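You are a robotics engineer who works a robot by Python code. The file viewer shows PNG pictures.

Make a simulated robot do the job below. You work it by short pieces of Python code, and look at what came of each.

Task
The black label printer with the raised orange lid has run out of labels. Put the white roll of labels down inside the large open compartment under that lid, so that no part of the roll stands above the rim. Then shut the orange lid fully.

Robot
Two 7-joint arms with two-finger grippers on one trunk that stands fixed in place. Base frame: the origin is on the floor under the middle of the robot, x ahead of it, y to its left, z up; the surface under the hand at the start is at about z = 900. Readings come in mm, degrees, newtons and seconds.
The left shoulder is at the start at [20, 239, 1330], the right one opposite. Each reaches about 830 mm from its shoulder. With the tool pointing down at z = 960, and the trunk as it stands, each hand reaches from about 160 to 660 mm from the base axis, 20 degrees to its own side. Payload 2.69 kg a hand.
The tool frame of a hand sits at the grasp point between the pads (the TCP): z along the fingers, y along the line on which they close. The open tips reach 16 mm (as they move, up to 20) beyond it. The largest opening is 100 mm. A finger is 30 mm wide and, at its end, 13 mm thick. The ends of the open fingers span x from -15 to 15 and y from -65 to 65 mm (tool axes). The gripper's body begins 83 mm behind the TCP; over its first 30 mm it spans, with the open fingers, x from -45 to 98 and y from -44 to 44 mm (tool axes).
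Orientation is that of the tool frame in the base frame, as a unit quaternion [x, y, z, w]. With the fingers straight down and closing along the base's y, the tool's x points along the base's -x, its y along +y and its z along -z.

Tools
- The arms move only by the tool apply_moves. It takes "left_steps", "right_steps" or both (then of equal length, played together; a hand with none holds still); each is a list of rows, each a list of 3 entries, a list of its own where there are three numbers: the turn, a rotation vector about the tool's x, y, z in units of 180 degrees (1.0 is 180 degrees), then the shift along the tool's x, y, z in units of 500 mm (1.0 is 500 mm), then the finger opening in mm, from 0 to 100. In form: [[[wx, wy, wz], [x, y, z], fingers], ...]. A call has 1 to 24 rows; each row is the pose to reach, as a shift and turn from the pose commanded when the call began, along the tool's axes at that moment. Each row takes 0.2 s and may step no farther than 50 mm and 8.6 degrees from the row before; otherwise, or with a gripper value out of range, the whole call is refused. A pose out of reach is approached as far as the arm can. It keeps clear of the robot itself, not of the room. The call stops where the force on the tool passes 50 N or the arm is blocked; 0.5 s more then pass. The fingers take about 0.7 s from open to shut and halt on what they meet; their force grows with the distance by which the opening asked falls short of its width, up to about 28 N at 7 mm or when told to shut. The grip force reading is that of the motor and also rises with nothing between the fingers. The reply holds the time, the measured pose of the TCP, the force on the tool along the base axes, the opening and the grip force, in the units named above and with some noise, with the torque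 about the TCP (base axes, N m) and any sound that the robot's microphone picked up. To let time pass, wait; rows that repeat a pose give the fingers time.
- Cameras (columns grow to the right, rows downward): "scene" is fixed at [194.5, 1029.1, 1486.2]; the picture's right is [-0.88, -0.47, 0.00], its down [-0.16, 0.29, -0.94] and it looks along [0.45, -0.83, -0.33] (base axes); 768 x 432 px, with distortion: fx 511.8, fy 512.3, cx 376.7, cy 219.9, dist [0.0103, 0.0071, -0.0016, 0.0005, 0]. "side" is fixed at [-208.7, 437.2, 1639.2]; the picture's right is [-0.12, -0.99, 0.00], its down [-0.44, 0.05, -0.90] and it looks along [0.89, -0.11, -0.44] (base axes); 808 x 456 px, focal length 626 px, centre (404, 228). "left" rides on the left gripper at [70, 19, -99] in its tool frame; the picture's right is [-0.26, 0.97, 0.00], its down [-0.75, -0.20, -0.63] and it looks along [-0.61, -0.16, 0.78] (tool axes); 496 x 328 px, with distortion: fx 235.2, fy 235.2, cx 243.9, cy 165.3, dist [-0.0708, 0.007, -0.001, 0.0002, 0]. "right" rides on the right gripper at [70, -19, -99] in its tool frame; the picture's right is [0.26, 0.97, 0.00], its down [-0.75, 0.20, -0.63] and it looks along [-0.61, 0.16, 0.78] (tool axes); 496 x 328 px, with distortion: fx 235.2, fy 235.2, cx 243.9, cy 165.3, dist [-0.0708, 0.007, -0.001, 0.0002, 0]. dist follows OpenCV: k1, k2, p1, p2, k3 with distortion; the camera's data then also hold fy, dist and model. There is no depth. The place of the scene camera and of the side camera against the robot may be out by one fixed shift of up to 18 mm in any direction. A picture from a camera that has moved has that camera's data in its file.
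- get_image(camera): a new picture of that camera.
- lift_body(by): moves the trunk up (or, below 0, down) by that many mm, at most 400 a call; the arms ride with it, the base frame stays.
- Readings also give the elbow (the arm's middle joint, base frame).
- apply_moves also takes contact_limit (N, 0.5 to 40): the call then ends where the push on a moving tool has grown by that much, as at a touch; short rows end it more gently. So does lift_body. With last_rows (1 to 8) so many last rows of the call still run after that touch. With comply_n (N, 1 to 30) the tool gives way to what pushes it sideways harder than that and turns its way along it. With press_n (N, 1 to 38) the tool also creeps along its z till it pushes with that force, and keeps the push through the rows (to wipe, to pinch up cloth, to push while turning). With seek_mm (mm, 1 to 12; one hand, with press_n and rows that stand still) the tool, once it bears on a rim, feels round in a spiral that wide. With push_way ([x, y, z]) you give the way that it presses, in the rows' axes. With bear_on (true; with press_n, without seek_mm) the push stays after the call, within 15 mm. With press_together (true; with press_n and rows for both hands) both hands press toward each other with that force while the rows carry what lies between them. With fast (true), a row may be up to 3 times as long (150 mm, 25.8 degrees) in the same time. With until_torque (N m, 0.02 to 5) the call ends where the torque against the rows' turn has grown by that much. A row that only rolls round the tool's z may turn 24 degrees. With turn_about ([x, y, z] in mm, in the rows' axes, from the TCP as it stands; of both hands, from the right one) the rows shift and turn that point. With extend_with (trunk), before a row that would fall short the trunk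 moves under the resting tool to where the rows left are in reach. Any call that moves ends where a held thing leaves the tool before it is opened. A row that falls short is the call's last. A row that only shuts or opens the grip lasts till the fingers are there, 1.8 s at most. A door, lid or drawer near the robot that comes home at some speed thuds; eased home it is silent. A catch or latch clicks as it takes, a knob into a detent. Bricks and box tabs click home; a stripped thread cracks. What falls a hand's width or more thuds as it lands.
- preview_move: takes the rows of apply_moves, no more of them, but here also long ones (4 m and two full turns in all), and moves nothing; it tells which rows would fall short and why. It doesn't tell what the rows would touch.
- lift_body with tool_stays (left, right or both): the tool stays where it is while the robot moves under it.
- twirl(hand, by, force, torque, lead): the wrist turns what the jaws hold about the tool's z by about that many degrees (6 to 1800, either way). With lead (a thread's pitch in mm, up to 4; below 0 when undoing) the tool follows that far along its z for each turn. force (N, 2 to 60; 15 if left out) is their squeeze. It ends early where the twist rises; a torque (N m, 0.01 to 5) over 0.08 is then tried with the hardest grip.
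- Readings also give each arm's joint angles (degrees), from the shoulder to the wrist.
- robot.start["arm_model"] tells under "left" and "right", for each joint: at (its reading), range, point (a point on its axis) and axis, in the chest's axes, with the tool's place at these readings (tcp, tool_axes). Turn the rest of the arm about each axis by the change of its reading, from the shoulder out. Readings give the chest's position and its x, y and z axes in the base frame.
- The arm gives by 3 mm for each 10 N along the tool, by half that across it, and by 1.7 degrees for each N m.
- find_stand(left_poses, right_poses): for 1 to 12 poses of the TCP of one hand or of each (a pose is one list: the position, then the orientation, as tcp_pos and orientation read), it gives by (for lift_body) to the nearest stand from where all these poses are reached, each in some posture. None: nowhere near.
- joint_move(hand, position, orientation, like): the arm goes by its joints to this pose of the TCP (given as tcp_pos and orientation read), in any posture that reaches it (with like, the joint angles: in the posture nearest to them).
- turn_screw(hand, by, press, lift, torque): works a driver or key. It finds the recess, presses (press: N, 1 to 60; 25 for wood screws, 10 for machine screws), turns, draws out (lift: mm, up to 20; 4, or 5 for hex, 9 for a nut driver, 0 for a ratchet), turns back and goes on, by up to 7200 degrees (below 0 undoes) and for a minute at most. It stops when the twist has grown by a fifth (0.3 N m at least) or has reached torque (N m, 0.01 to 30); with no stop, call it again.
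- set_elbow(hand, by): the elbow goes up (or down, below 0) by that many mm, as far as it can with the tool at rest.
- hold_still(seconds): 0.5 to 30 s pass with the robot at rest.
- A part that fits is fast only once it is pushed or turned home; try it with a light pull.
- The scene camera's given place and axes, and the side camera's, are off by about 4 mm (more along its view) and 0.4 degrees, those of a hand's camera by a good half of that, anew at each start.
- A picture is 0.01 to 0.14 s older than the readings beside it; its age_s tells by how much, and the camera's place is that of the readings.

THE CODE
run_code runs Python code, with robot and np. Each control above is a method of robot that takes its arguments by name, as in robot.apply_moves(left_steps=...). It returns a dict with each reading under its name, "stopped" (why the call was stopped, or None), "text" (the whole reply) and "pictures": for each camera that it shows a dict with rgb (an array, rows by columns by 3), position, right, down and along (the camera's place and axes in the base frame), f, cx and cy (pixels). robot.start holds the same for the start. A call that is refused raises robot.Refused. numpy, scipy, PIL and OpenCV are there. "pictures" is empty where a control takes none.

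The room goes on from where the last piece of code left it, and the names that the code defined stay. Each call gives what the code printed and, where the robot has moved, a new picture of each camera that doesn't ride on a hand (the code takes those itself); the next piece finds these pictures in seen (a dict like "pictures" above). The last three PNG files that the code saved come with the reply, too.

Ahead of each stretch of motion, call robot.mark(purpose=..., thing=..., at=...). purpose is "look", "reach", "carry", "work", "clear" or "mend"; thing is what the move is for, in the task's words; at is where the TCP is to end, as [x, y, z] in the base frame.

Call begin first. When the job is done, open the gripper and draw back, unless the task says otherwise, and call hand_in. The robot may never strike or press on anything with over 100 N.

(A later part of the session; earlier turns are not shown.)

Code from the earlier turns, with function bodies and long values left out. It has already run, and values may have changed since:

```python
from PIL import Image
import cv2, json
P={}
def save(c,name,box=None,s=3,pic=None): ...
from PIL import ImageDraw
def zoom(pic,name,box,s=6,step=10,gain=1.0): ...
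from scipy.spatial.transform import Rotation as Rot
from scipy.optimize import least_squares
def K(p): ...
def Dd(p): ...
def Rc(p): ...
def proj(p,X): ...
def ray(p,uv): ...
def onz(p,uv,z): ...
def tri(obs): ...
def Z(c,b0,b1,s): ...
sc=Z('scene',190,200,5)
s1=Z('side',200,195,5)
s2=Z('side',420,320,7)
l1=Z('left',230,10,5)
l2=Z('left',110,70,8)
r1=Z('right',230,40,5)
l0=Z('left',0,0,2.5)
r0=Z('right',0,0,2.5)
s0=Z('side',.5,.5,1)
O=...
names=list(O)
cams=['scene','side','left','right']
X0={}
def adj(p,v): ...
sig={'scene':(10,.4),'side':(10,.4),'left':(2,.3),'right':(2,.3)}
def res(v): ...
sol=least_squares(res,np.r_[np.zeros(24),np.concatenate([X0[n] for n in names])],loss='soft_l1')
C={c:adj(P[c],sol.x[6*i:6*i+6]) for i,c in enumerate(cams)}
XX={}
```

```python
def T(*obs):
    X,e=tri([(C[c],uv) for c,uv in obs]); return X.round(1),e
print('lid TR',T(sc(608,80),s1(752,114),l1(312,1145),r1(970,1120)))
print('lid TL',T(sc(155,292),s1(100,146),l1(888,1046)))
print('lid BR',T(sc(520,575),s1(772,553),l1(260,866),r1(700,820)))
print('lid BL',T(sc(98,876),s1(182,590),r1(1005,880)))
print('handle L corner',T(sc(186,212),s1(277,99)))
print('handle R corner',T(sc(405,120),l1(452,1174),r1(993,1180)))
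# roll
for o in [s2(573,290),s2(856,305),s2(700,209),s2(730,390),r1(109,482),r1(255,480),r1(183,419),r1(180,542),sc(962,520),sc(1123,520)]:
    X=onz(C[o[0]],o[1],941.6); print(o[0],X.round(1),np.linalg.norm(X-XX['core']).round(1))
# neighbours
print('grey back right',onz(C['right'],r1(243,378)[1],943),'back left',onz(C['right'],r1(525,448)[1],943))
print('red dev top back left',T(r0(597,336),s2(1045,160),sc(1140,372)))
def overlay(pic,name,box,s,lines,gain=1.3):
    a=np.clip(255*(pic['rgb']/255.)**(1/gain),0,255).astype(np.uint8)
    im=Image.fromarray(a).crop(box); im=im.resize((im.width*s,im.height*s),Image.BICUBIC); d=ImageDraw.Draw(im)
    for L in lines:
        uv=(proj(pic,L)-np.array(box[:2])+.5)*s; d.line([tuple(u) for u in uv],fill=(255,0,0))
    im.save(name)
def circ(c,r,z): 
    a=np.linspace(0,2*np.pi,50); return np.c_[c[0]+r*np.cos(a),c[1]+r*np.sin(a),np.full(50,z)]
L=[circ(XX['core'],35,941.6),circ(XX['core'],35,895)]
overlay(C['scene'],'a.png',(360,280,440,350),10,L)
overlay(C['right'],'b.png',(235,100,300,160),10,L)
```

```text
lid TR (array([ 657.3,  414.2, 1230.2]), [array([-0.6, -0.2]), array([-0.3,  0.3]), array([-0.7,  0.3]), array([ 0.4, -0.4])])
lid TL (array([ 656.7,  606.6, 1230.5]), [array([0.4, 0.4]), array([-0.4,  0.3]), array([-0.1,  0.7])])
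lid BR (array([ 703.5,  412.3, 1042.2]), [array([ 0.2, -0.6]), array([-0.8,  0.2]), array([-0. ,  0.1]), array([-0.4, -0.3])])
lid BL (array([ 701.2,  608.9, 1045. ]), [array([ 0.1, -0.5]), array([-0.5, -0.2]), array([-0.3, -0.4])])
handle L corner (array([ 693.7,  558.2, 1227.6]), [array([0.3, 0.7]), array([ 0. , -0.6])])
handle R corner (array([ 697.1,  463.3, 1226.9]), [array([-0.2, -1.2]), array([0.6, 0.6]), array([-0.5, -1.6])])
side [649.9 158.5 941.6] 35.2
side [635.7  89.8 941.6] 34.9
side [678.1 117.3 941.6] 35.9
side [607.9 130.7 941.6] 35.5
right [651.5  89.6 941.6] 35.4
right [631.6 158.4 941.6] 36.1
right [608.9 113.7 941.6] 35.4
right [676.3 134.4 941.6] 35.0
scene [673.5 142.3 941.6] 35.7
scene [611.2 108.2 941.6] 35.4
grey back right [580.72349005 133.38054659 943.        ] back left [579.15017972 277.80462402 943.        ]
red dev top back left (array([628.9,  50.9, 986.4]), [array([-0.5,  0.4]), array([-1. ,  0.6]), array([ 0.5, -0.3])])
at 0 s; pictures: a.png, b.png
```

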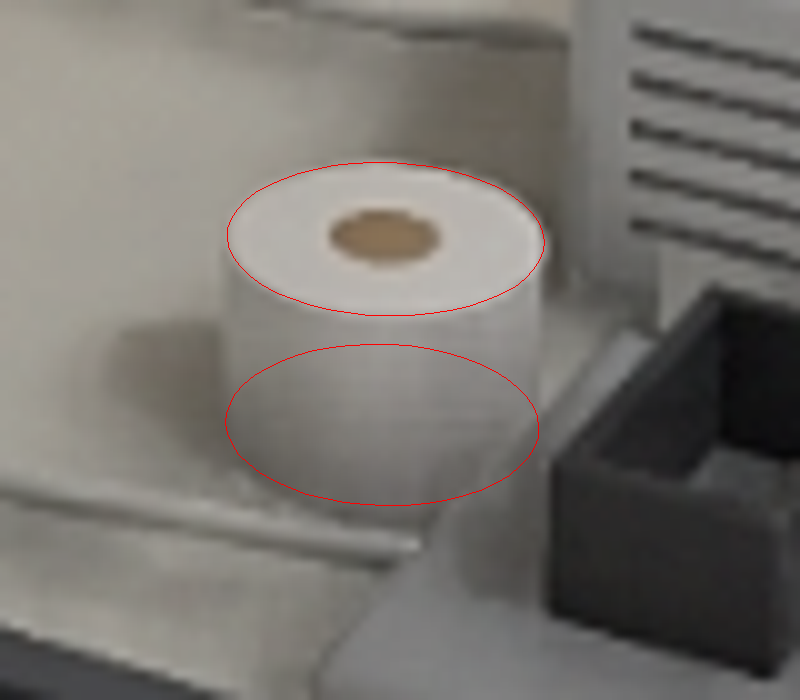

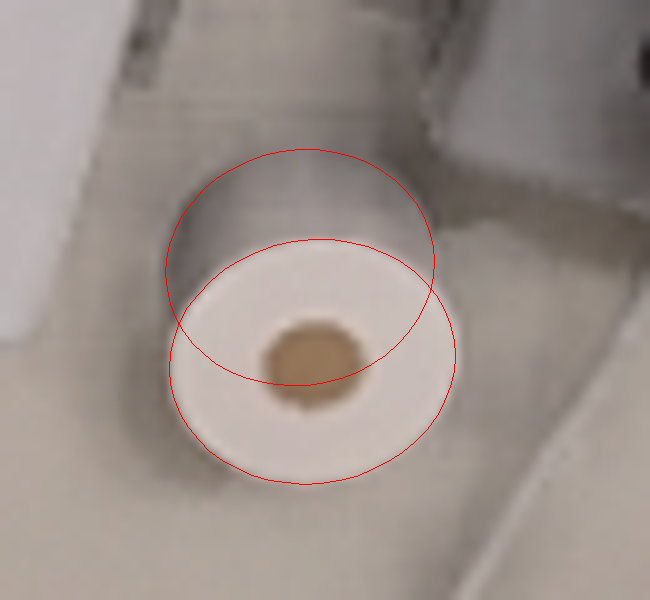

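```python
from scipy.spatial.transform import Slerp
from scipy.interpolate import PchipInterpolator, CubicSpline
Rdown=Rot.from_quat([0,1,0,0])
def ori(tilt,yaw): return Rot.from_euler('z',yaw,degrees=True)*Rot.from_euler('y',-tilt,degrees=True)*Rdown
print(ori(20,8).as_matrix().round(2))
last=robot.start
def cur(): return np.array(last['left_tcp_pos'],float),Rot.from_quat(last['left_orientation'])
def torows(poses,base=None):
    p0,R0=base or cur()
    return [[[float(v) for v in (R0.inv()*R).as_rotvec()/np.pi],[float(v) for v in R0.inv().apply(np.array(p)-p0)/500],float(g)] for p,R,g in poses]
def pose(p,R): return [float(v) for v in list(p)+list(R.as_quat())]
G=np.array([642.8,124,926]); RG=ori(20,8)
ps=[([622,122,1030],RG,90),(G,RG,90),([630,130,1040],RG,90),([605,510,1090],RG,90),([605,510,998],RG,90),([560,510,1130],ori(25,8),90),([610,505,1290],ori(50,5),30),([708,505,1275],ori(50,5),30),([708,505,1243],ori(50,5),30),([590,505,1200],ori(50,5),30),([530,505,1075],ori(50,5),30)]
print(robot.preview_move(left_steps=torows(ps))['text'])
print(robot.find_stand(left_poses=[pose(p,R) for p,R,g in ps]))
```

```text
[[-0.93 -0.14  0.34]
 [-0.13  0.99  0.05]
 [-0.34 -0.   -0.94]]
left hand would fall short: row 1 (row 1: the arm would meet the robot's body; short by 10.0 mm and 0.0 degrees; another posture of the arm reaches the last pose; with extend_with the robot looks for a place from which the rows are in reach)
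{'stopped': None, 'text': 'by: None', 'by': None, 'pictures': {}}
at 0 s; pictures: scene, side
```

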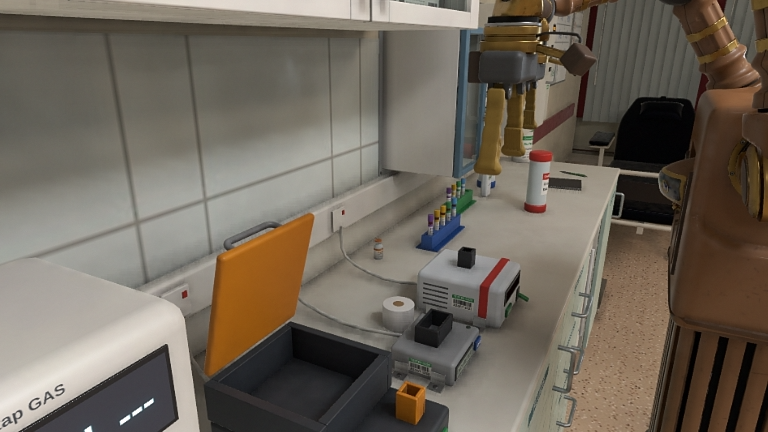

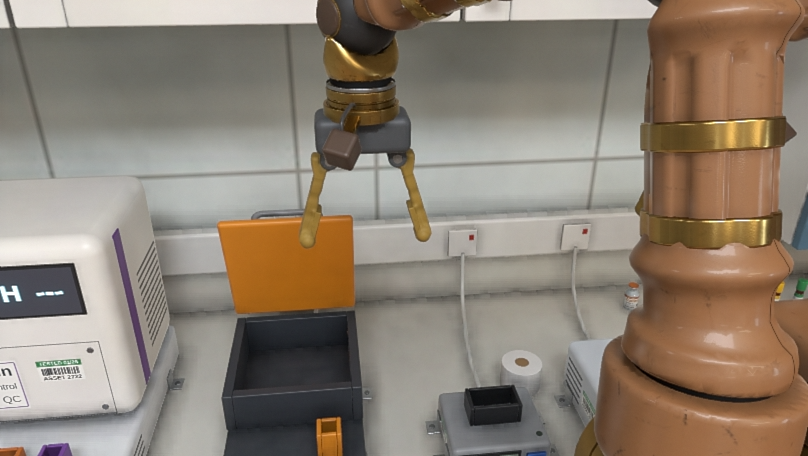

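```python
for p,R,g in ps:
    print(np.round(p),robot.find_stand(left_poses=[pose(p,R)])['by'])
for tilt,yaw,h in [(20,8,1000),(20,0,1000),(20,8,1030),(22,5,1010)]:
    R=ori(tilt,yaw)
    q=[([520,290,1150],ori(12,4),95),([630,124,h],R,90),(G,R,90),([640,130,1010],R,90),([610,300,1085],R,90),([605,510,1085],R,90),([605,510,998],R,90)]
    print(tilt,yaw,h,robot.preview_move(left_steps=torows(q))['text'])
```

```text
[ 622  122 1030] -100.0
[643. 124. 926.] -200.0
[ 630  130 1040] -100.0
[ 605  510 1090] 0.0
[605 510 998] -100.0
[ 560  510 1130] 0.0
[ 610  505 1290] 100.0
[ 708  505 1275] 100.0
[ 708  505 1243] 0.0
[ 590  505 1200] 0.0
[ 530  505 1075] 0.0
20 8 1000 every row is in reach
20 0 1000 every row is in reach
20 8 1030 every row is in reach
22 5 1010 every row is in reach
at 0 s; pictures: scene, side
```

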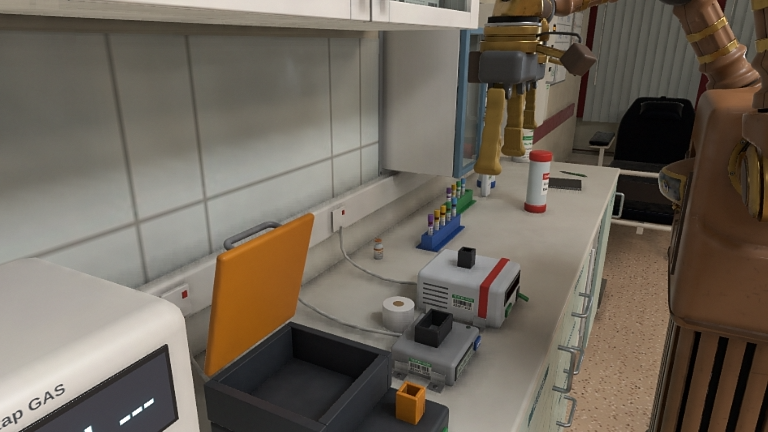

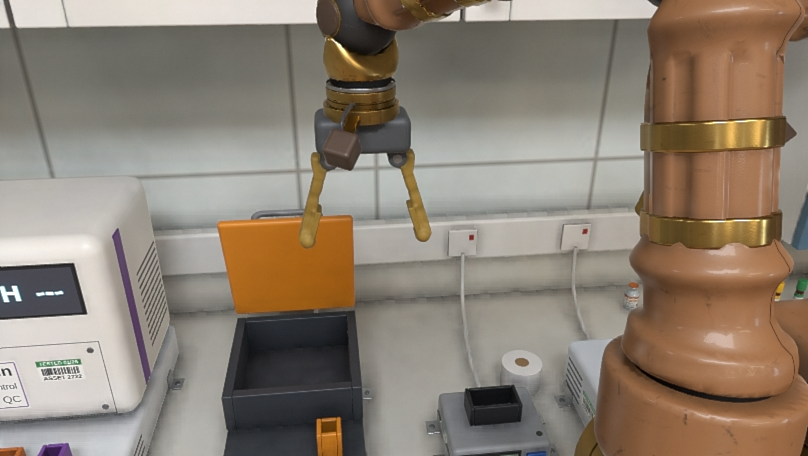

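```python
def path(wps,n,ease=0.6,start=None,g0=None):
    p0,R0=start or cur(); 
    W=[(p0,R0,wps[0][2] if g0 is None else g0)]+list(wps)
    Pn=np.array([w[0] for w in W],float); rv=np.array([(R0.inv()*w[1]).as_rotvec() for w in W]); gs=np.array([w[2] for w in W],float)
    d=np.r_[0,np.cumsum(np.sqrt(np.linalg.norm(np.diff(Pn,axis=0),axis=1)**2+(200*np.linalg.norm(np.diff(rv,axis=0),axis=1))**2)+1e-6)]
    f=PchipInterpolator(d,np.c_[Pn,rv,gs]); t=np.arange(1,n+1)/n
    s=t-ease*np.sin(2*np.pi*t)/(2*np.pi)
    return [(v[:3],R0*Rot.from_rotvec(v[3:6]),float(np.clip(v[6],0,100))) for v in f(s*d[-1])]
def steps(ps):
    p0,R0=cur(); A=[(p0,R0,0)]+ps
    return max(np.linalg.norm(np.array(a[0])-b[0]) for a,b in zip(A,A[1:])),max(np.degrees((a[1].inv()*b[1]).magnitude()) for a,b in zip(A,A[1:]))
def go(ps,base=None,**k):
    global last
    last=robot.apply_moves(left_steps=torows(ps,base),**k); print(last['text']); return last
PG=np.array([636,123,988.])
ps=path([([515,300,1150],ori(11,4),100),([605,172,1045],ori(18,7),90),(PG,RG,90)],20,g0=100)
print(steps(ps)); pv=robot.preview_move(left_steps=torows(ps))['text']; print(pv)
if 'every row' in pv:
    robot.mark(purpose='reach',thing='white roll of labels',at=list(map(float,G)))
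    go(ps); CMD=(PG,RG)
    h=robot.get_image(camera='left')['pictures']['left']
    overlay(h,'a.png',(0,0,496,328),3,[circ(XX['core'],35.3,941.6),circ(XX['core'],35.3,893),circ(XX['core'],12,941.6)],1.0)
```

```text
(np.float64(42.30443328626), np.float64(1.8379699305831319))
every row is in reach
t: 6.2
left_tcp_pos: [634.2, 121.3, 986.3]
left_orientation: [-0.069, 0.983, 0.012, 0.17]
left_contact_force: [0.0, 0.4, -1.0]
left_torque: [-0.04, 0.03, 0.01]
left_finger_gap: 89.4
left_grasp_force: 0.1
left_joint angles: [106.0, -9.8, 9.4, 63.7, -30.9, -25.6, 45.1]
left_elbow: [335.9, 179.0, 1388.4]
right_tcp_pos: [429.9, 14.2, 1338.0]
right_orientation: [0.0, 1.0, -0.002, -0.001]
right_contact_force: [0.5, -0.5, -0.2]
right_torque: [-0.01, 0.02, 0.04]
right_finger_gap: 100.0
right_grasp_force: 0.0
right_joint angles: [153.8, -7.7, 39.3, 81.0, -12.0, -73.5, 42.1]
right_elbow: [181.6, -176.5, 1601.8]
left joints allow a turn about the tool's z of: [230.0, -110.0]
trunk travel left (down, up): [-557.0, 133.0]
chest position: [23.2, -0.4, 1328.7]
chest axes: [[0.9998, -0.0001, -0.0173], [0.0001, 1.0, 0.0], [0.0173, 0.0, 0.9998]]
at 6 s; pictures: scene, side, a.png
```

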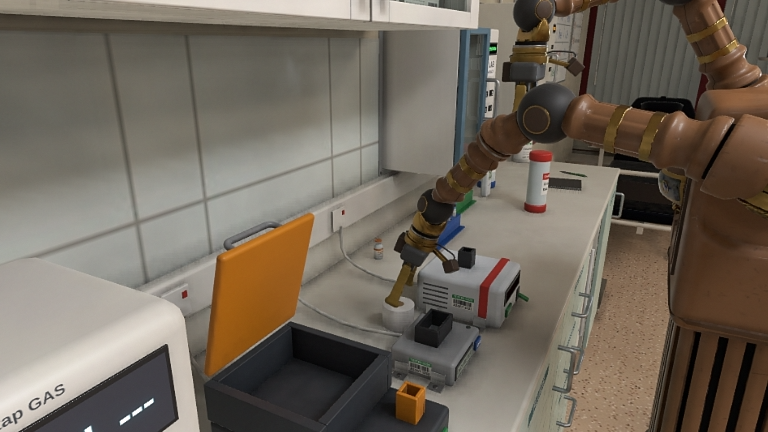

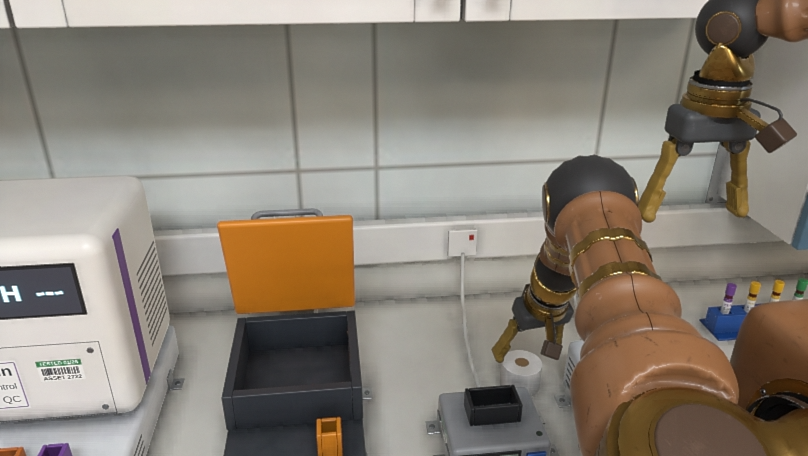

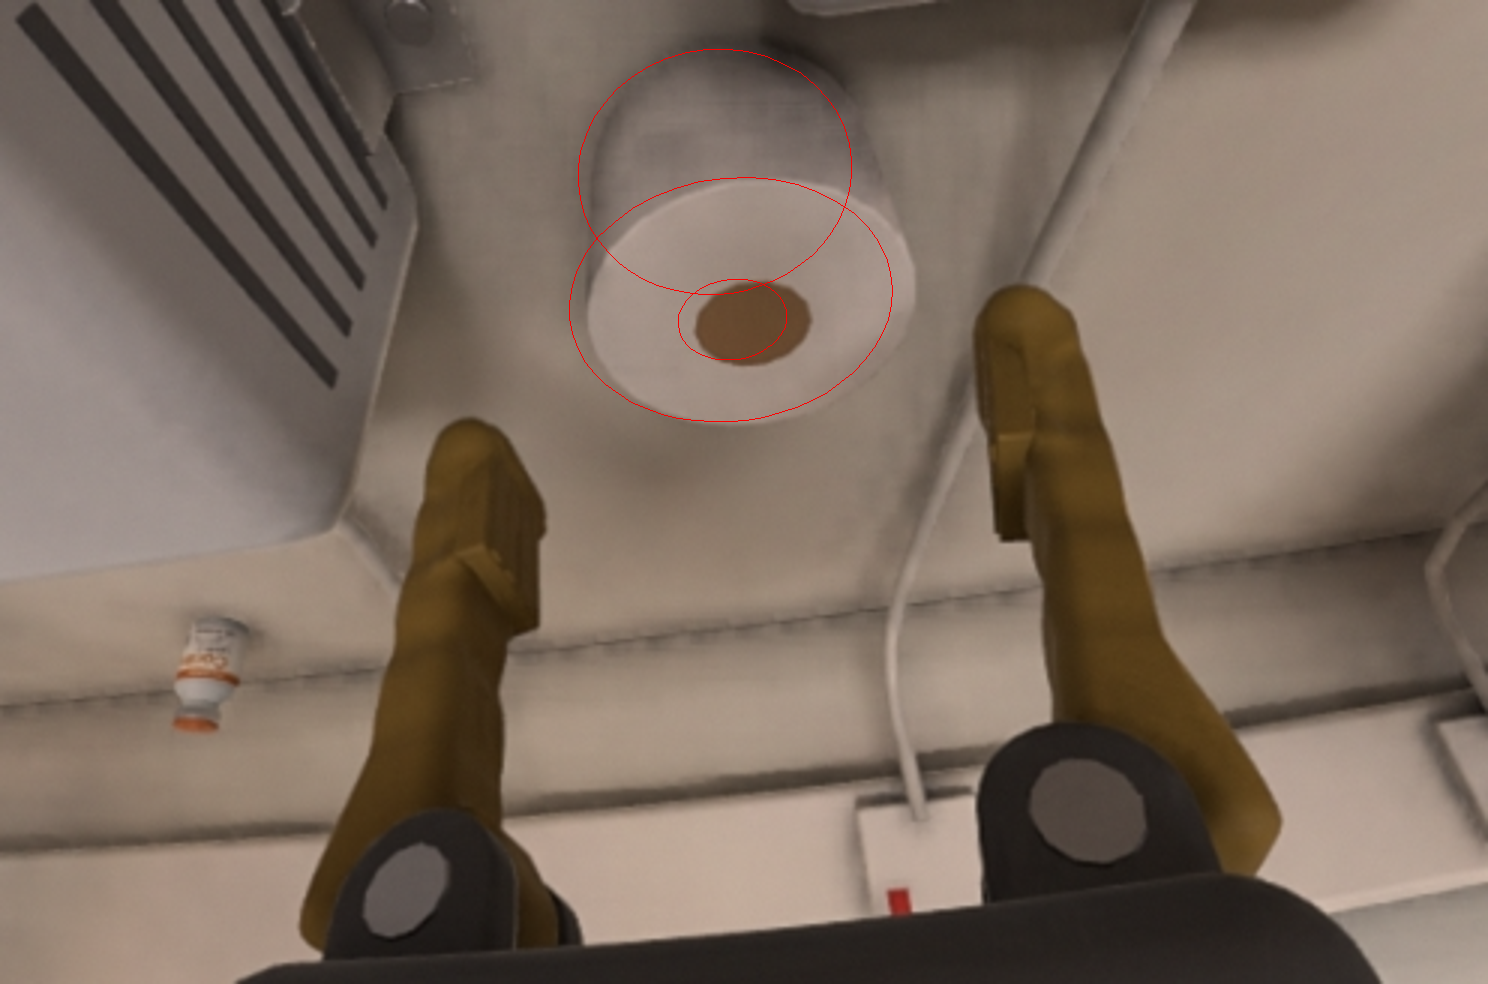

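```python
c=onz(h,(752/3-.5,325/3-.5),942); print(c)
G=np.array([0.7*c[0]+0.3*642.8,0.7*c[1]+0.3*124,926.]); print(G)
ps=path([(G+[-1.5,-.5,30],RG,90),(G,RG,90)],7,g0=90)
print(steps(ps))
r=go(ps)
if r['stopped'] is None and np.linalg.norm(r['left_contact_force'])<4:
    last=robot.apply_moves(left_steps=[[[0,0,0],[0,0,0],58]]); print(last['text'])
h2=robot.get_image(camera='left')['pictures']['left']; save(None,'a.png',s=2,pic=h2)
```

```text
[644.1445696  128.17833411 942.        ]
[643.74119872 126.92483387 926.        ]
(np.float64(13.71219192458141), np.float64(0.14304891139016512))
t: 8.1
left_tcp_pos: [643.9, 128.7, 927.4]
left_orientation: [-0.07, 0.982, 0.011, 0.173]
left_contact_force: [0.3, -0.4, 0.3]
left_torque: [0.01, 0.01, 0.04]
left_finger_gap: 89.4
left_grasp_force: 0.0
left_joint angles: [94.8, -9.5, 7.9, 52.1, -31.1, -25.4, 43.4]
left_elbow: [336.5, 180.5, 1327.0]
right_tcp_pos: [430.0, 14.2, 1338.0]
right_orientation: [0.0, 1.0, -0.002, -0.001]
right_contact_force: [0.7, -0.1, -0.4]
right_torque: [-0.01, 0.0, 0.0]
right_finger_gap: 100.0
right_grasp_force: 0.2
right_joint angles: [153.8, -7.7, 39.3, 81.1, -12.0, -73.5, 42.1]
right_elbow: [181.6, -176.5, 1601.8]
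left joints allow a turn about the tool's z of: [220.0, -150.0]
trunk travel left (down, up): [-557.0, 133.0]
chest position: [23.3, -0.3, 1328.7]
chest axes: [[0.9998, 0.0, -0.0174], [0.0, 1.0, -0.0001], [0.0174, 0.0001, 0.9998]]
t: 8.8
left_tcp_pos: [644.2, 128.7, 927.4]
left_orientation: [-0.067, 0.982, 0.01, 0.174]
left_contact_force: [-0.5, 0.2, 0.2]
left_mean force: [0.18, -0.19, -0.4]
left_torque: [0.04, -0.01, 0.04]
left_finger_gap: 75.4
left_grasp_force: 27.9
left_joint angles: [94.8, -9.4, 8.0, 52.1, -31.2, -25.3, 43.1]
left_elbow: [336.5, 180.5, 1327.0]
right_tcp_pos: [429.9, 14.1, 1338.0]
right_orientation: [0.0, 1.0, -0.002, -0.001]
right_contact_force: [0.6, 0.2, -1.2]
right_mean force: [0.17, -0.02, -0.04]
right_torque: [0.01, 0.0, 0.01]
right_finger_gap: 100.0
right_grasp_force: 0.1
right_joint angles: [153.8, -7.7, 39.3, 81.1, -12.0, -73.5, 42.1]
right_elbow: [181.6, -176.5, 1601.8]
left joints allow a turn about the tool's z of: [220.0, -150.0]
trunk travel left (down, up): [-557.0, 133.0]
chest position: [23.2, -0.4, 1328.7]
chest axes: [[0.9998, 0.0, -0.0174], [0.0, 1.0, 0.0], [0.0174, 0.0, 0.9998]]
at 9 s; pictures: scene, side, a.png
```

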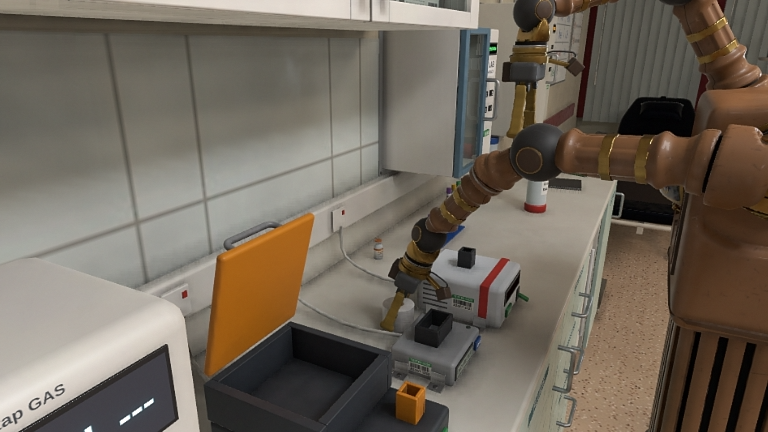

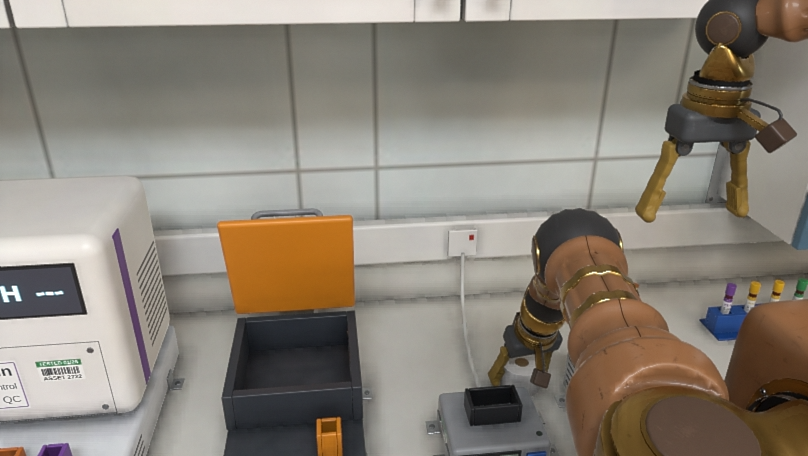

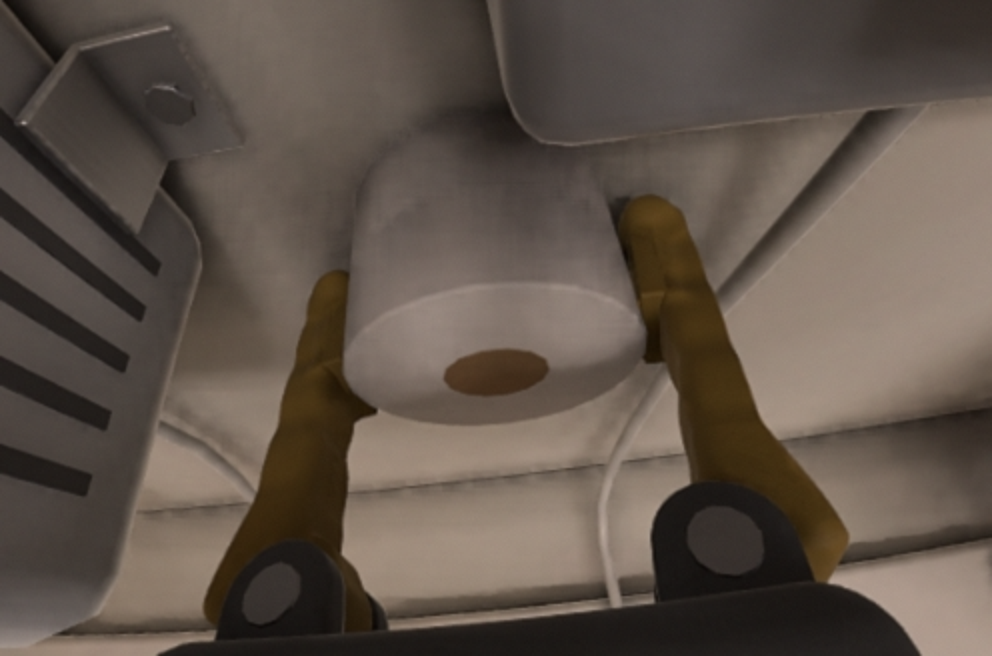

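```python
rr=robot.get_image(camera='left'); print(rr.get('left_finger_gap'),rr.get('left_grasp_force'))
PL=np.array([602,512,998.])
ps=path([([640,133,990],RG,58),([622,215,1062],RG,58),([606,345,1092],RG,58),([600,465,1090],RG,58),([601,508,1058],RG,58),([602,512,1018],RG,58)],22,g0=58,ease=0.7)
print(steps(ps)); pv=robot.preview_move(left_steps=torows(ps))['text']; print(pv)
if 'every row' in pv:
    robot.mark(purpose='carry',thing='white roll of labels',at=list(map(float,PL)))
    go(ps)
    h3=robot.get_image(camera='left')['pictures']['left']
    def rect(x0,x1,y0,y1,z):
        c=np.array([[x0,y0,z],[x1,y0,z],[x1,y1,z],[x0,y1,z],[x0,y0,z]],float); return np.concatenate([np.linspace(a,b,15) for a,b in zip(c,c[1:])])
    overlay(h3,'a.png',(0,0,496,328),3,[rect(530,700,425,595,1024.3),rect(530,700,425,595,964.5)],1.5)
```

```text
None None
(np.float64(41.38866136715626), np.float64(0.08175690361831776))
every row is in reach
t: 14.2
left_tcp_pos: [598.6, 511.6, 1019.2]
left_orientation: [-0.068, 0.982, 0.012, 0.173]
left_contact_force: [0.1, 0.2, -1.4]
left_torque: [0.02, -0.03, -0.04]
left_finger_gap: 75.4
left_grasp_force: 27.5
left_joint angles: [108.7, 41.3, 18.1, 60.5, -37.7, -31.7, -1.5]
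left_elbow: [265.6, 445.2, 1384.0]
right_tcp_pos: [430.0, 14.4, 1337.9]
right_orientation: [0.0, 1.0, -0.002, -0.001]
right_contact_force: [-0.2, 0.5, -0.3]
right_torque: [-0.01, -0.01, -0.01]
right_finger_gap: 100.0
right_grasp_force: 0.1
right_joint angles: [153.7, -7.7, 39.3, 81.2, -12.0, -73.3, 42.1]
right_elbow: [179.0, -176.9, 1603.9]
left joints allow a turn about the tool's z of: [180.0, -210.0]
trunk travel left (down, up): [-557.0, 133.0]
chest position: [23.3, -0.2, 1329.6]
chest axes: [[0.9998, 0.0, -0.0174], [0.0, 1.0, -0.0002], [0.0174, 0.0002, 0.9998]]
at 14 s; pictures: scene, side, a.png
```

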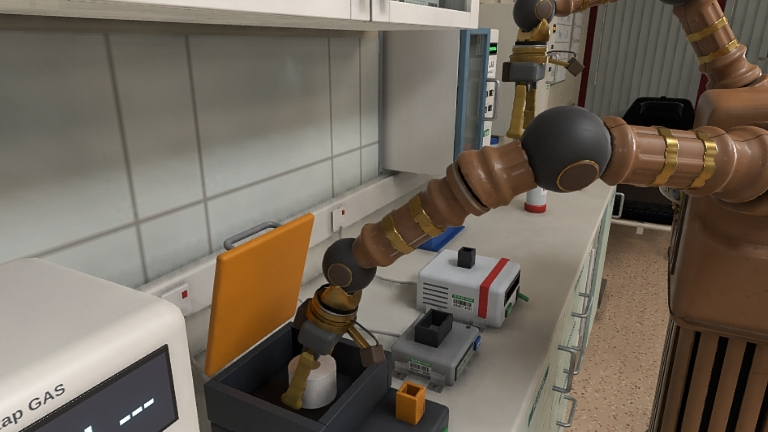

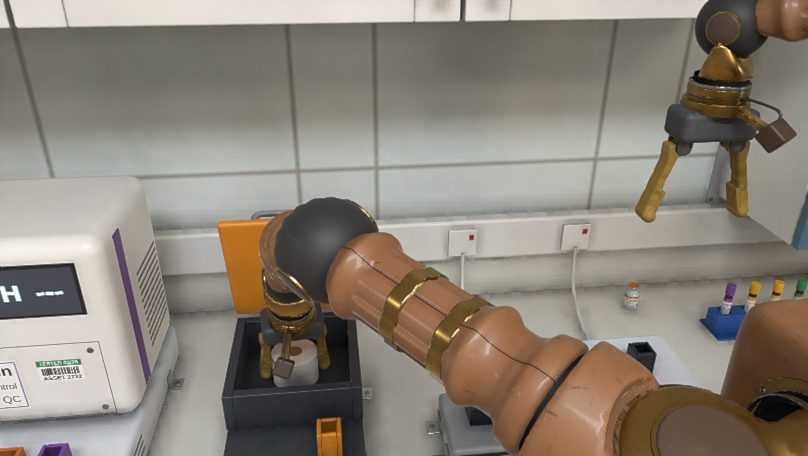

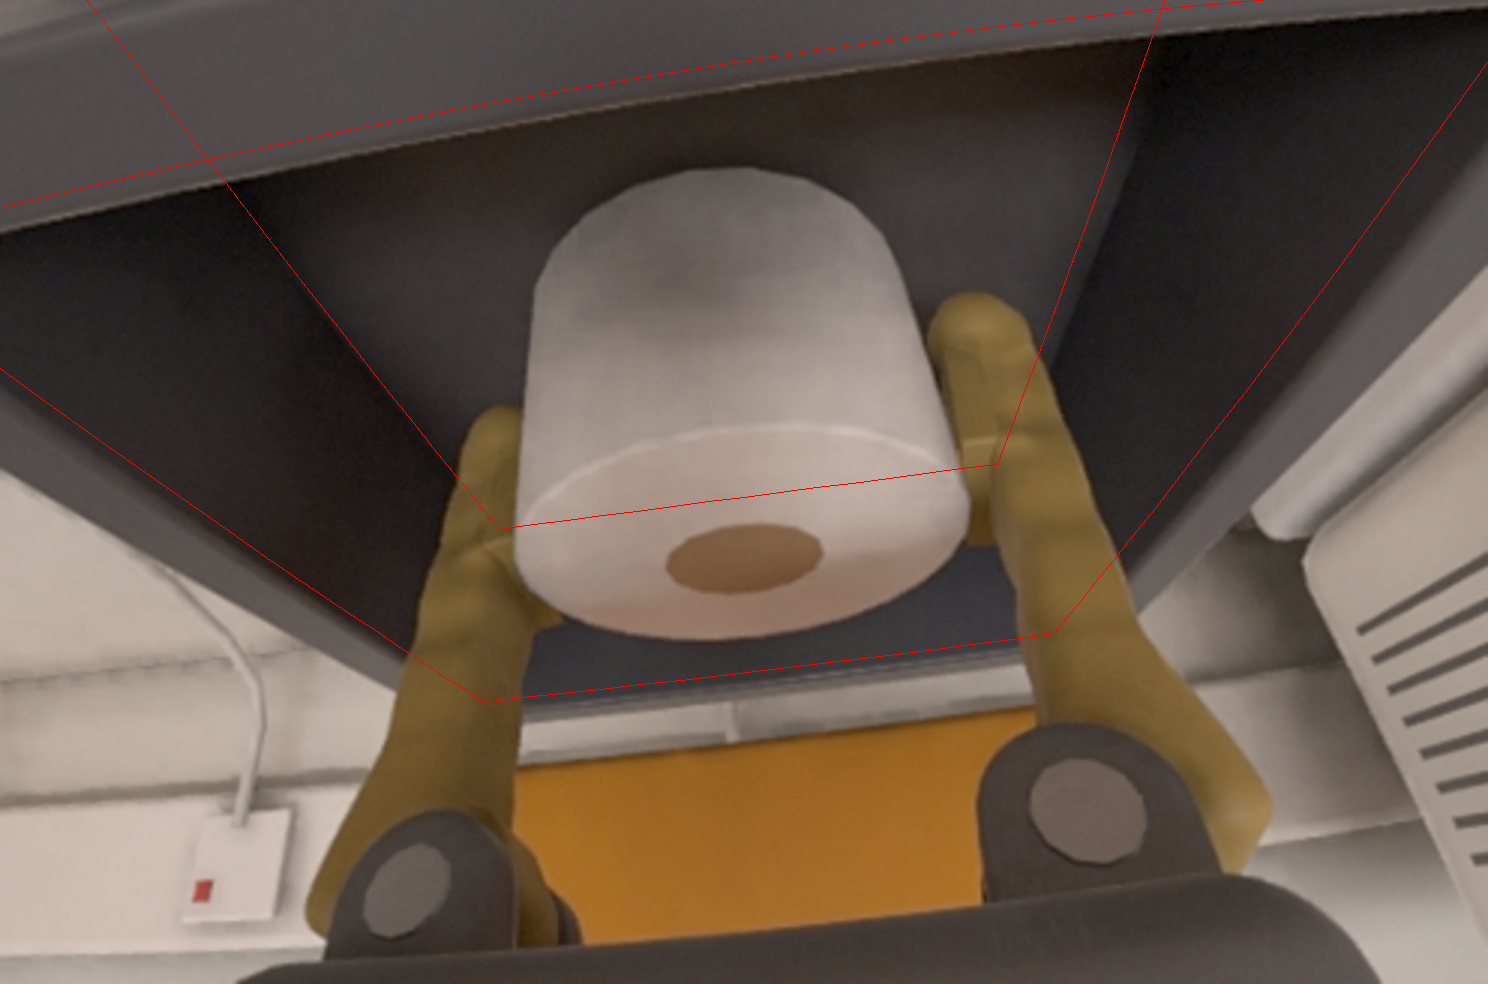

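```python
p0,R0=cur()
ps=[(p0+[0,0,-dz],R0,58) for dz in [4,8,11,14,16,18,20,22,24,26,28]]
r=go(ps,contact_limit=3)
h4=robot.get_image(camera='left')['pictures']['left']
overlay(h4,'a.png',(0,0,496,328),3,[rect(530,700,425,595,1024.3),rect(530,700,425,595,964.5)],1.5)
```

```text
t: 16.9
left_tcp_pos: [599.1, 510.0, 998.0]
left_orientation: [-0.069, 0.982, 0.011, 0.174]
left_contact_force: [0.6, 0.7, 0.5]
left_torque: [-0.03, -0.08, 0.02]
left_finger_gap: 75.4
left_grasp_force: 28.2
left_joint angles: [104.7, 40.8, 19.6, 58.2, -36.4, -30.3, -2.8]
left_elbow: [267.7, 441.6, 1366.6]
right_tcp_pos: [430.5, 13.2, 1335.8]
right_orientation: [0.001, 1.0, -0.002, -0.001]
right_contact_force: [-0.4, -0.2, 0.1]
right_torque: [0.01, -0.01, -0.01]
right_finger_gap: 100.0
right_grasp_force: 0.1
right_joint angles: [153.7, -7.7, 39.2, 81.3, -12.0, -73.2, 42.1]
right_elbow: [179.0, -176.9, 1603.9]
left joints allow a turn about the tool's z of: [180.0, -210.0]
trunk travel left (down, up): [-557.0, 133.0]
chest position: [23.2, -0.4, 1329.5]
chest axes: [[0.9998, 0.0, -0.0174], [0.0, 1.0, 0.0], [0.0174, 0.0, 0.9998]]
stopped in row 11 (left hand): the force on the tool changed by as much as was asked; the commanded pose now lies on the row's line, as far along as the tool got
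at 17 s; pictures: scene, side, a.png
```

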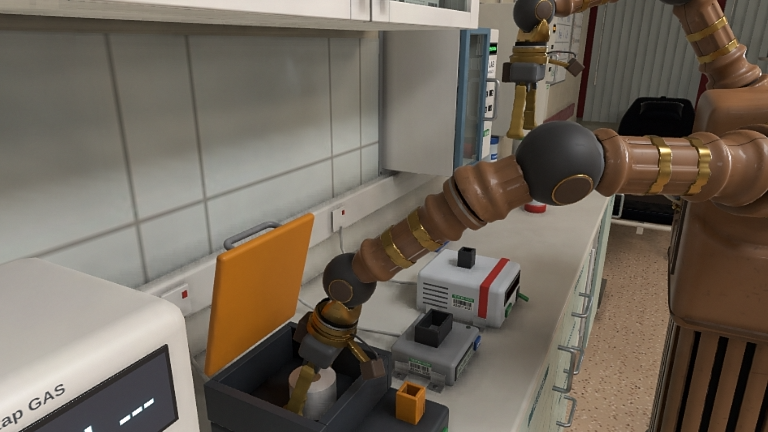

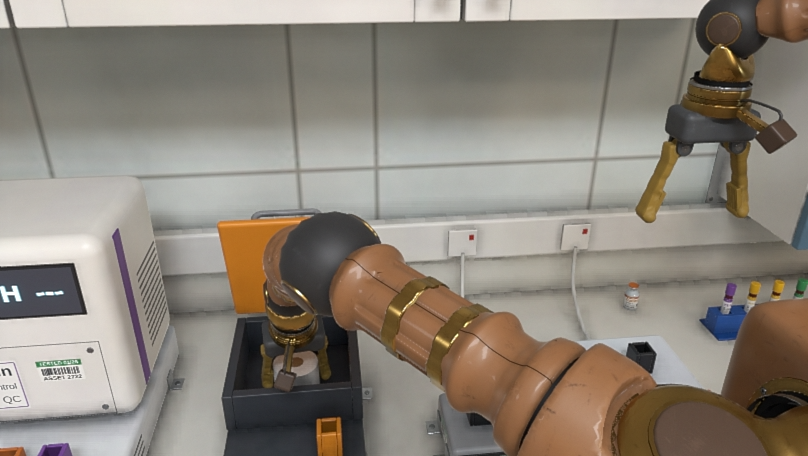

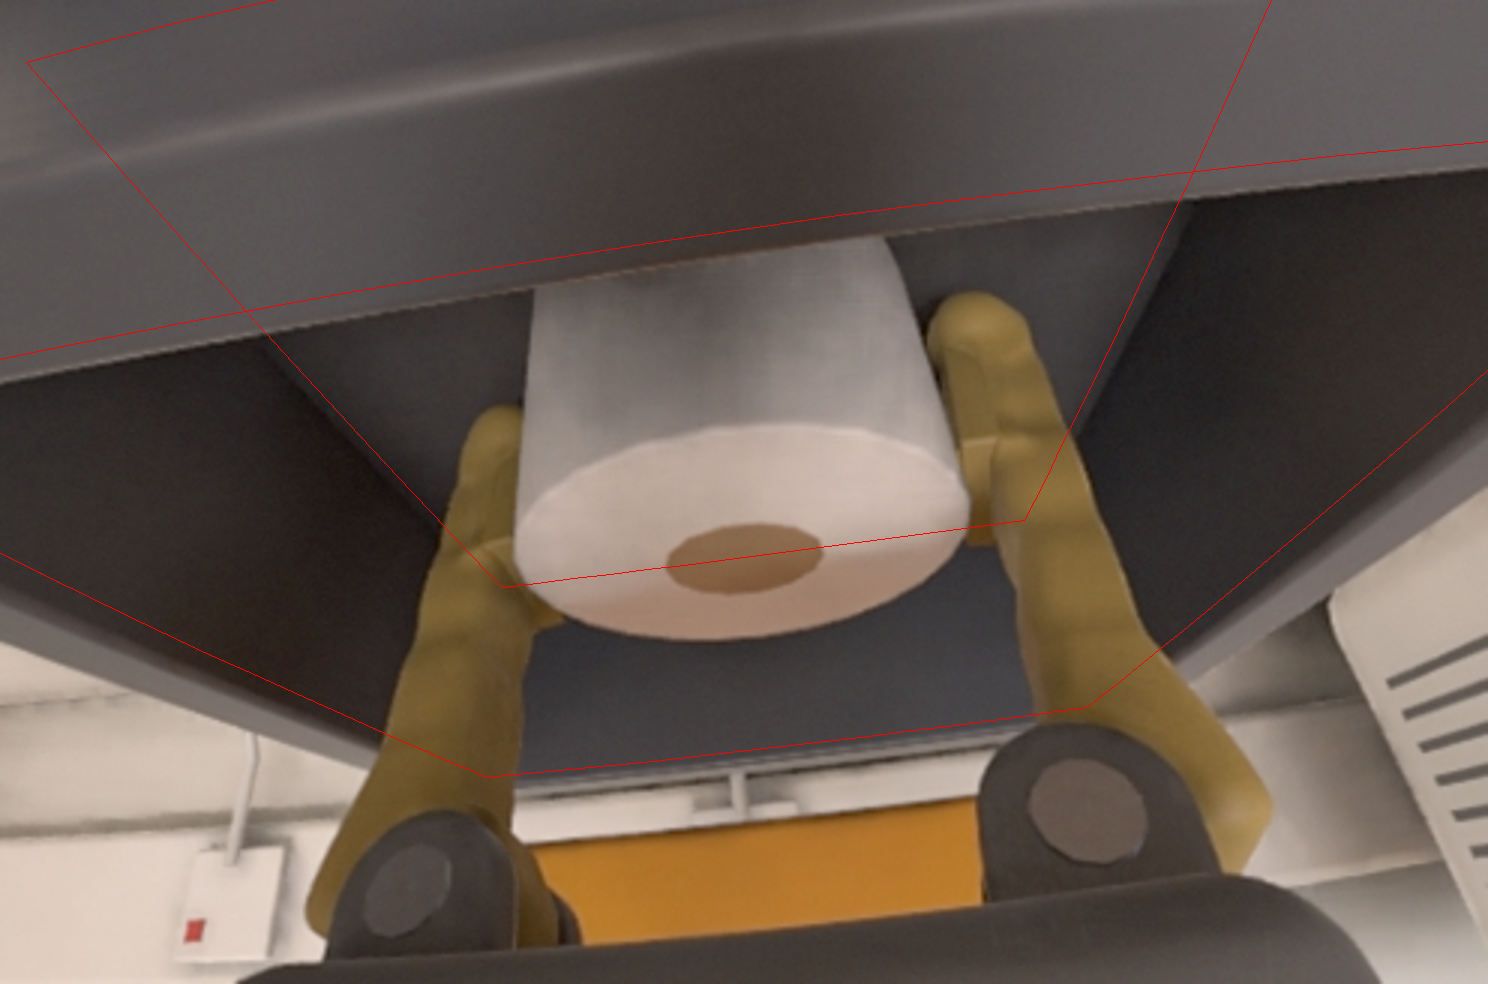

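```python
barobs=[sc(290,163),sc(240,186),sc(350,135),s1(420,88),s1(340,92),s1(500,85),r1(1070,1190),l1(520,1170)]
def bres(v):
    r=[]
    for c,uv in barobs:
        L=proj(C[c],np.c_[np.full(400,v[0]),np.linspace(450,570,400),np.full(400,v[1])]); i=np.argmin(np.linalg.norm(L-uv,axis=1)); i=min(i,398)
        t=L[i+1]-L[i]; t/=np.linalg.norm(t); e=uv-L[i]; r.append(t[0]*e[1]-t[1]*e[0])
    return r
s=least_squares(bres,[695,1227],diff_step=1e-4); print(s.x,np.round(s.fun,1))
BAR=np.array([s.x[0],511,s.x[1]])
H=np.array([716,511,1038.]); A0=75.5
def lidpt(p,a): return H+Rot.from_euler('y',a-A0,degrees=True).apply(np.array(p)-H)
def closed2(p,a): return H+Rot.from_euler('y',a,degrees=True).apply(np.array(p)-H)
print('bar shut',lidpt(BAR,0))
L=[closed2(rect(515,712,411,610,z),A0) for z in (1025,1036)]+[np.array([BAR+[0,-45,0],BAR+[0,45,0]])]
overlay(C['scene'],'a.png',(190,200,340,400),5,L); overlay(C['side'],'b.png',(200,195,400,330),5,L)
RL=ori(50,0)
def tcp_for(a,off=0): return lidpt(BAR,a)-RL.apply([20+off,0,-8])
for a in [75.5,60,45,30,15,0]: print(a,tcp_for(a).round(1))
q=[([592,511,1060],ori(22,7),92),([598,511,1195],ori(40,3),40),([628,511,1274],ori(48,0),20),([680,511,1285],RL,20),(tcp_for(A0,12),RL,20)]+[(tcp_for(a),RL,20) for a in [75,60,45,30,15,0]]
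print(robot.preview_move(left_steps=torows(q))['text'])
```

```text
[ 721.36042797 1215.04023373] [-0.2 -0.3  0.   0.2  0.1  0.   0.6 -0.4]
bar shut [ 545.94105944  511.         1087.51702013]
75.5 [ 740.3  511.  1225.2]
60 [ 692.8  511.  1220.2]
45 [ 649.7  511.  1203.4]
30 [ 612.5  511.  1176.1]
15 [ 583.5  511.  1140. ]
0 [ 564.9  511.  1097.7]
left hand would fall short: row 5 (row 5: the arm is stretched; short by 12.0 mm and 0.0 degrees; another posture of the arm reaches the last pose; with extend_with the robot looks for a place from which the rows are in reach)
at 17 s; pictures: scene, side, a.png, b.png
```

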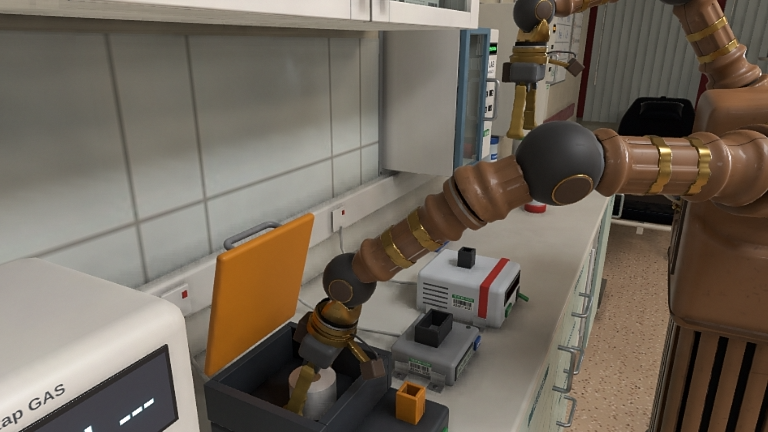

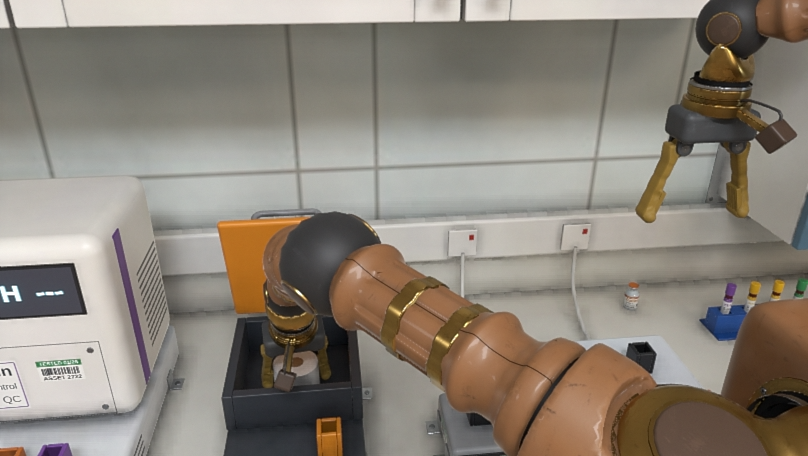

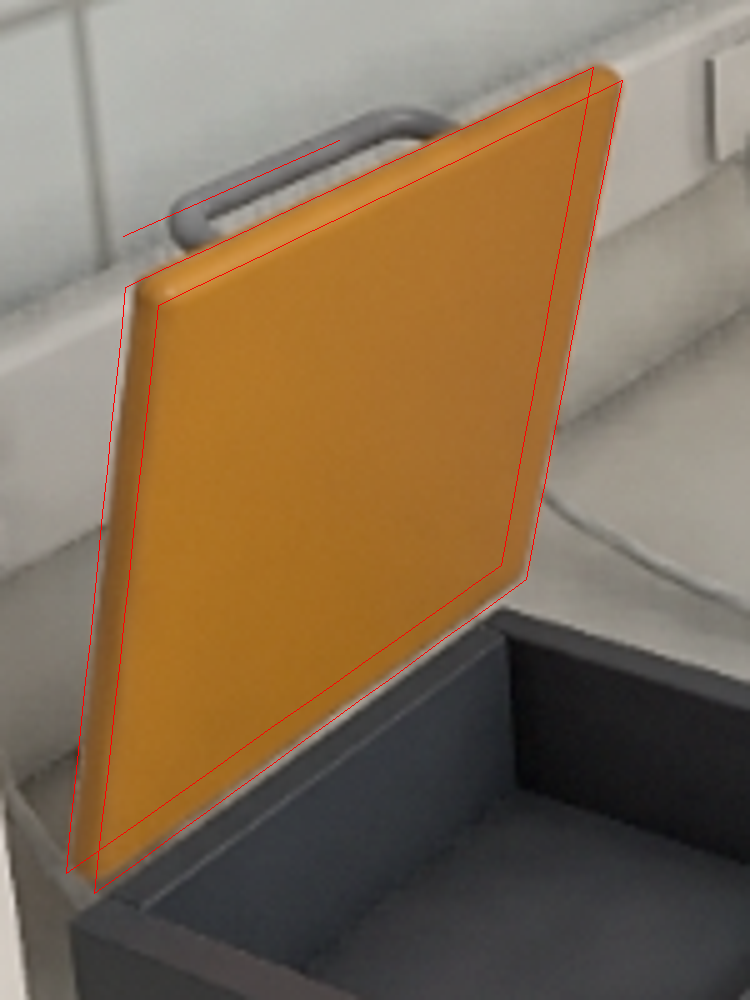

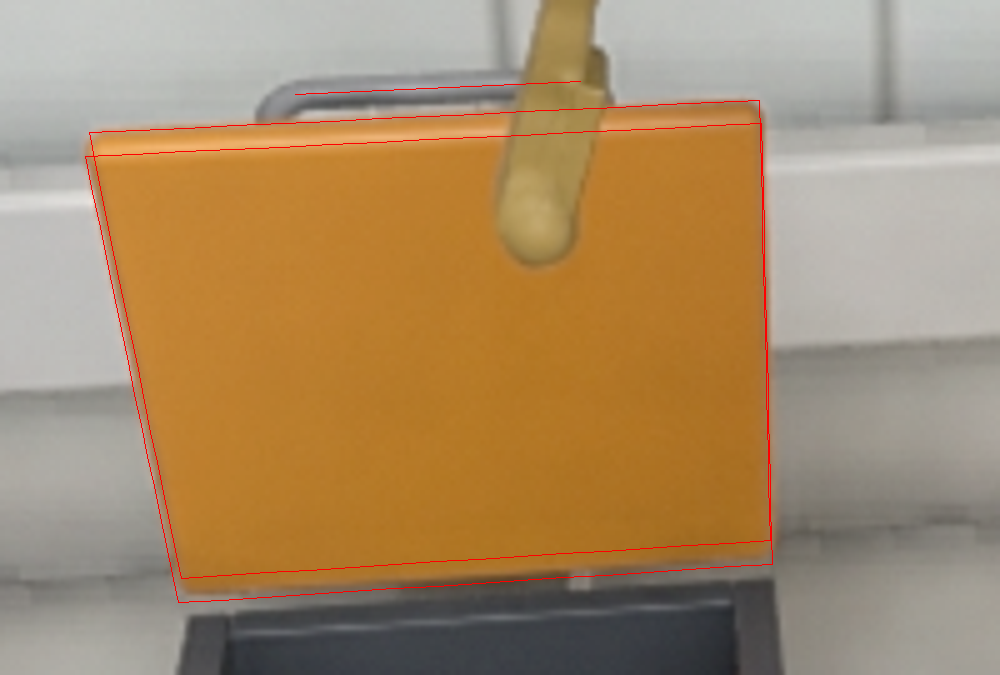

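```python
BAR=np.array([698.5,511,1226.])
nrm=np.array([np.sin(np.radians(A0)),0,np.cos(np.radians(A0))])
def handle(B,n=nrm,w=50,r=12):
    a=np.linspace(0,np.pi/2,6); ey=np.array([0,1.,0])
    half=[B-38*n+w*ey]+[B+(w-r+r*np.cos(t))*ey+(-r+r*np.sin(t))*n for t in a]
    oth=[p-2*((p-B)@ey)*ey for p in half[::-1]]
    return np.array(half+oth)
L=[handle(BAR)]
overlay(C['scene'],'a.png',(205,205,320,270),8,L); overlay(C['side'],'b.png',(235,195,340,235),8,L); overlay(C['right'],'c.png',(400,245,496,300),8,L)
print('bar shut',lidpt(BAR,0))
for a in [75.5,60,45,30,15,0]: print(a,tcp_for(a).round(1))
q=[([592,511,1060],ori(22,7),92),([598,511,1195],ori(40,3),40),([628,511,1274],ori(48,0),20),([680,511,1285],RL,20),(tcp_for(A0,12),RL,20)]+[(tcp_for(a),RL,20) for a in [75,60,45,30,15,0]]
print(robot.preview_move(left_steps=torows(q))['text'])
```

```text
bar shut [ 529.60659354  511.         1068.12885706]
75.5 [ 717.5  511.  1236.2]
60 [ 667.9  511.  1224.7]
45 [ 624.5  511.  1201.3]
30 [ 588.6  511.  1167.5]
15 [ 562.7  511.  1125.5]
0 [ 548.6  511.  1078.3]
every row is in reach
at 17 s; pictures: scene, side, a.png, b.png, c.png
```

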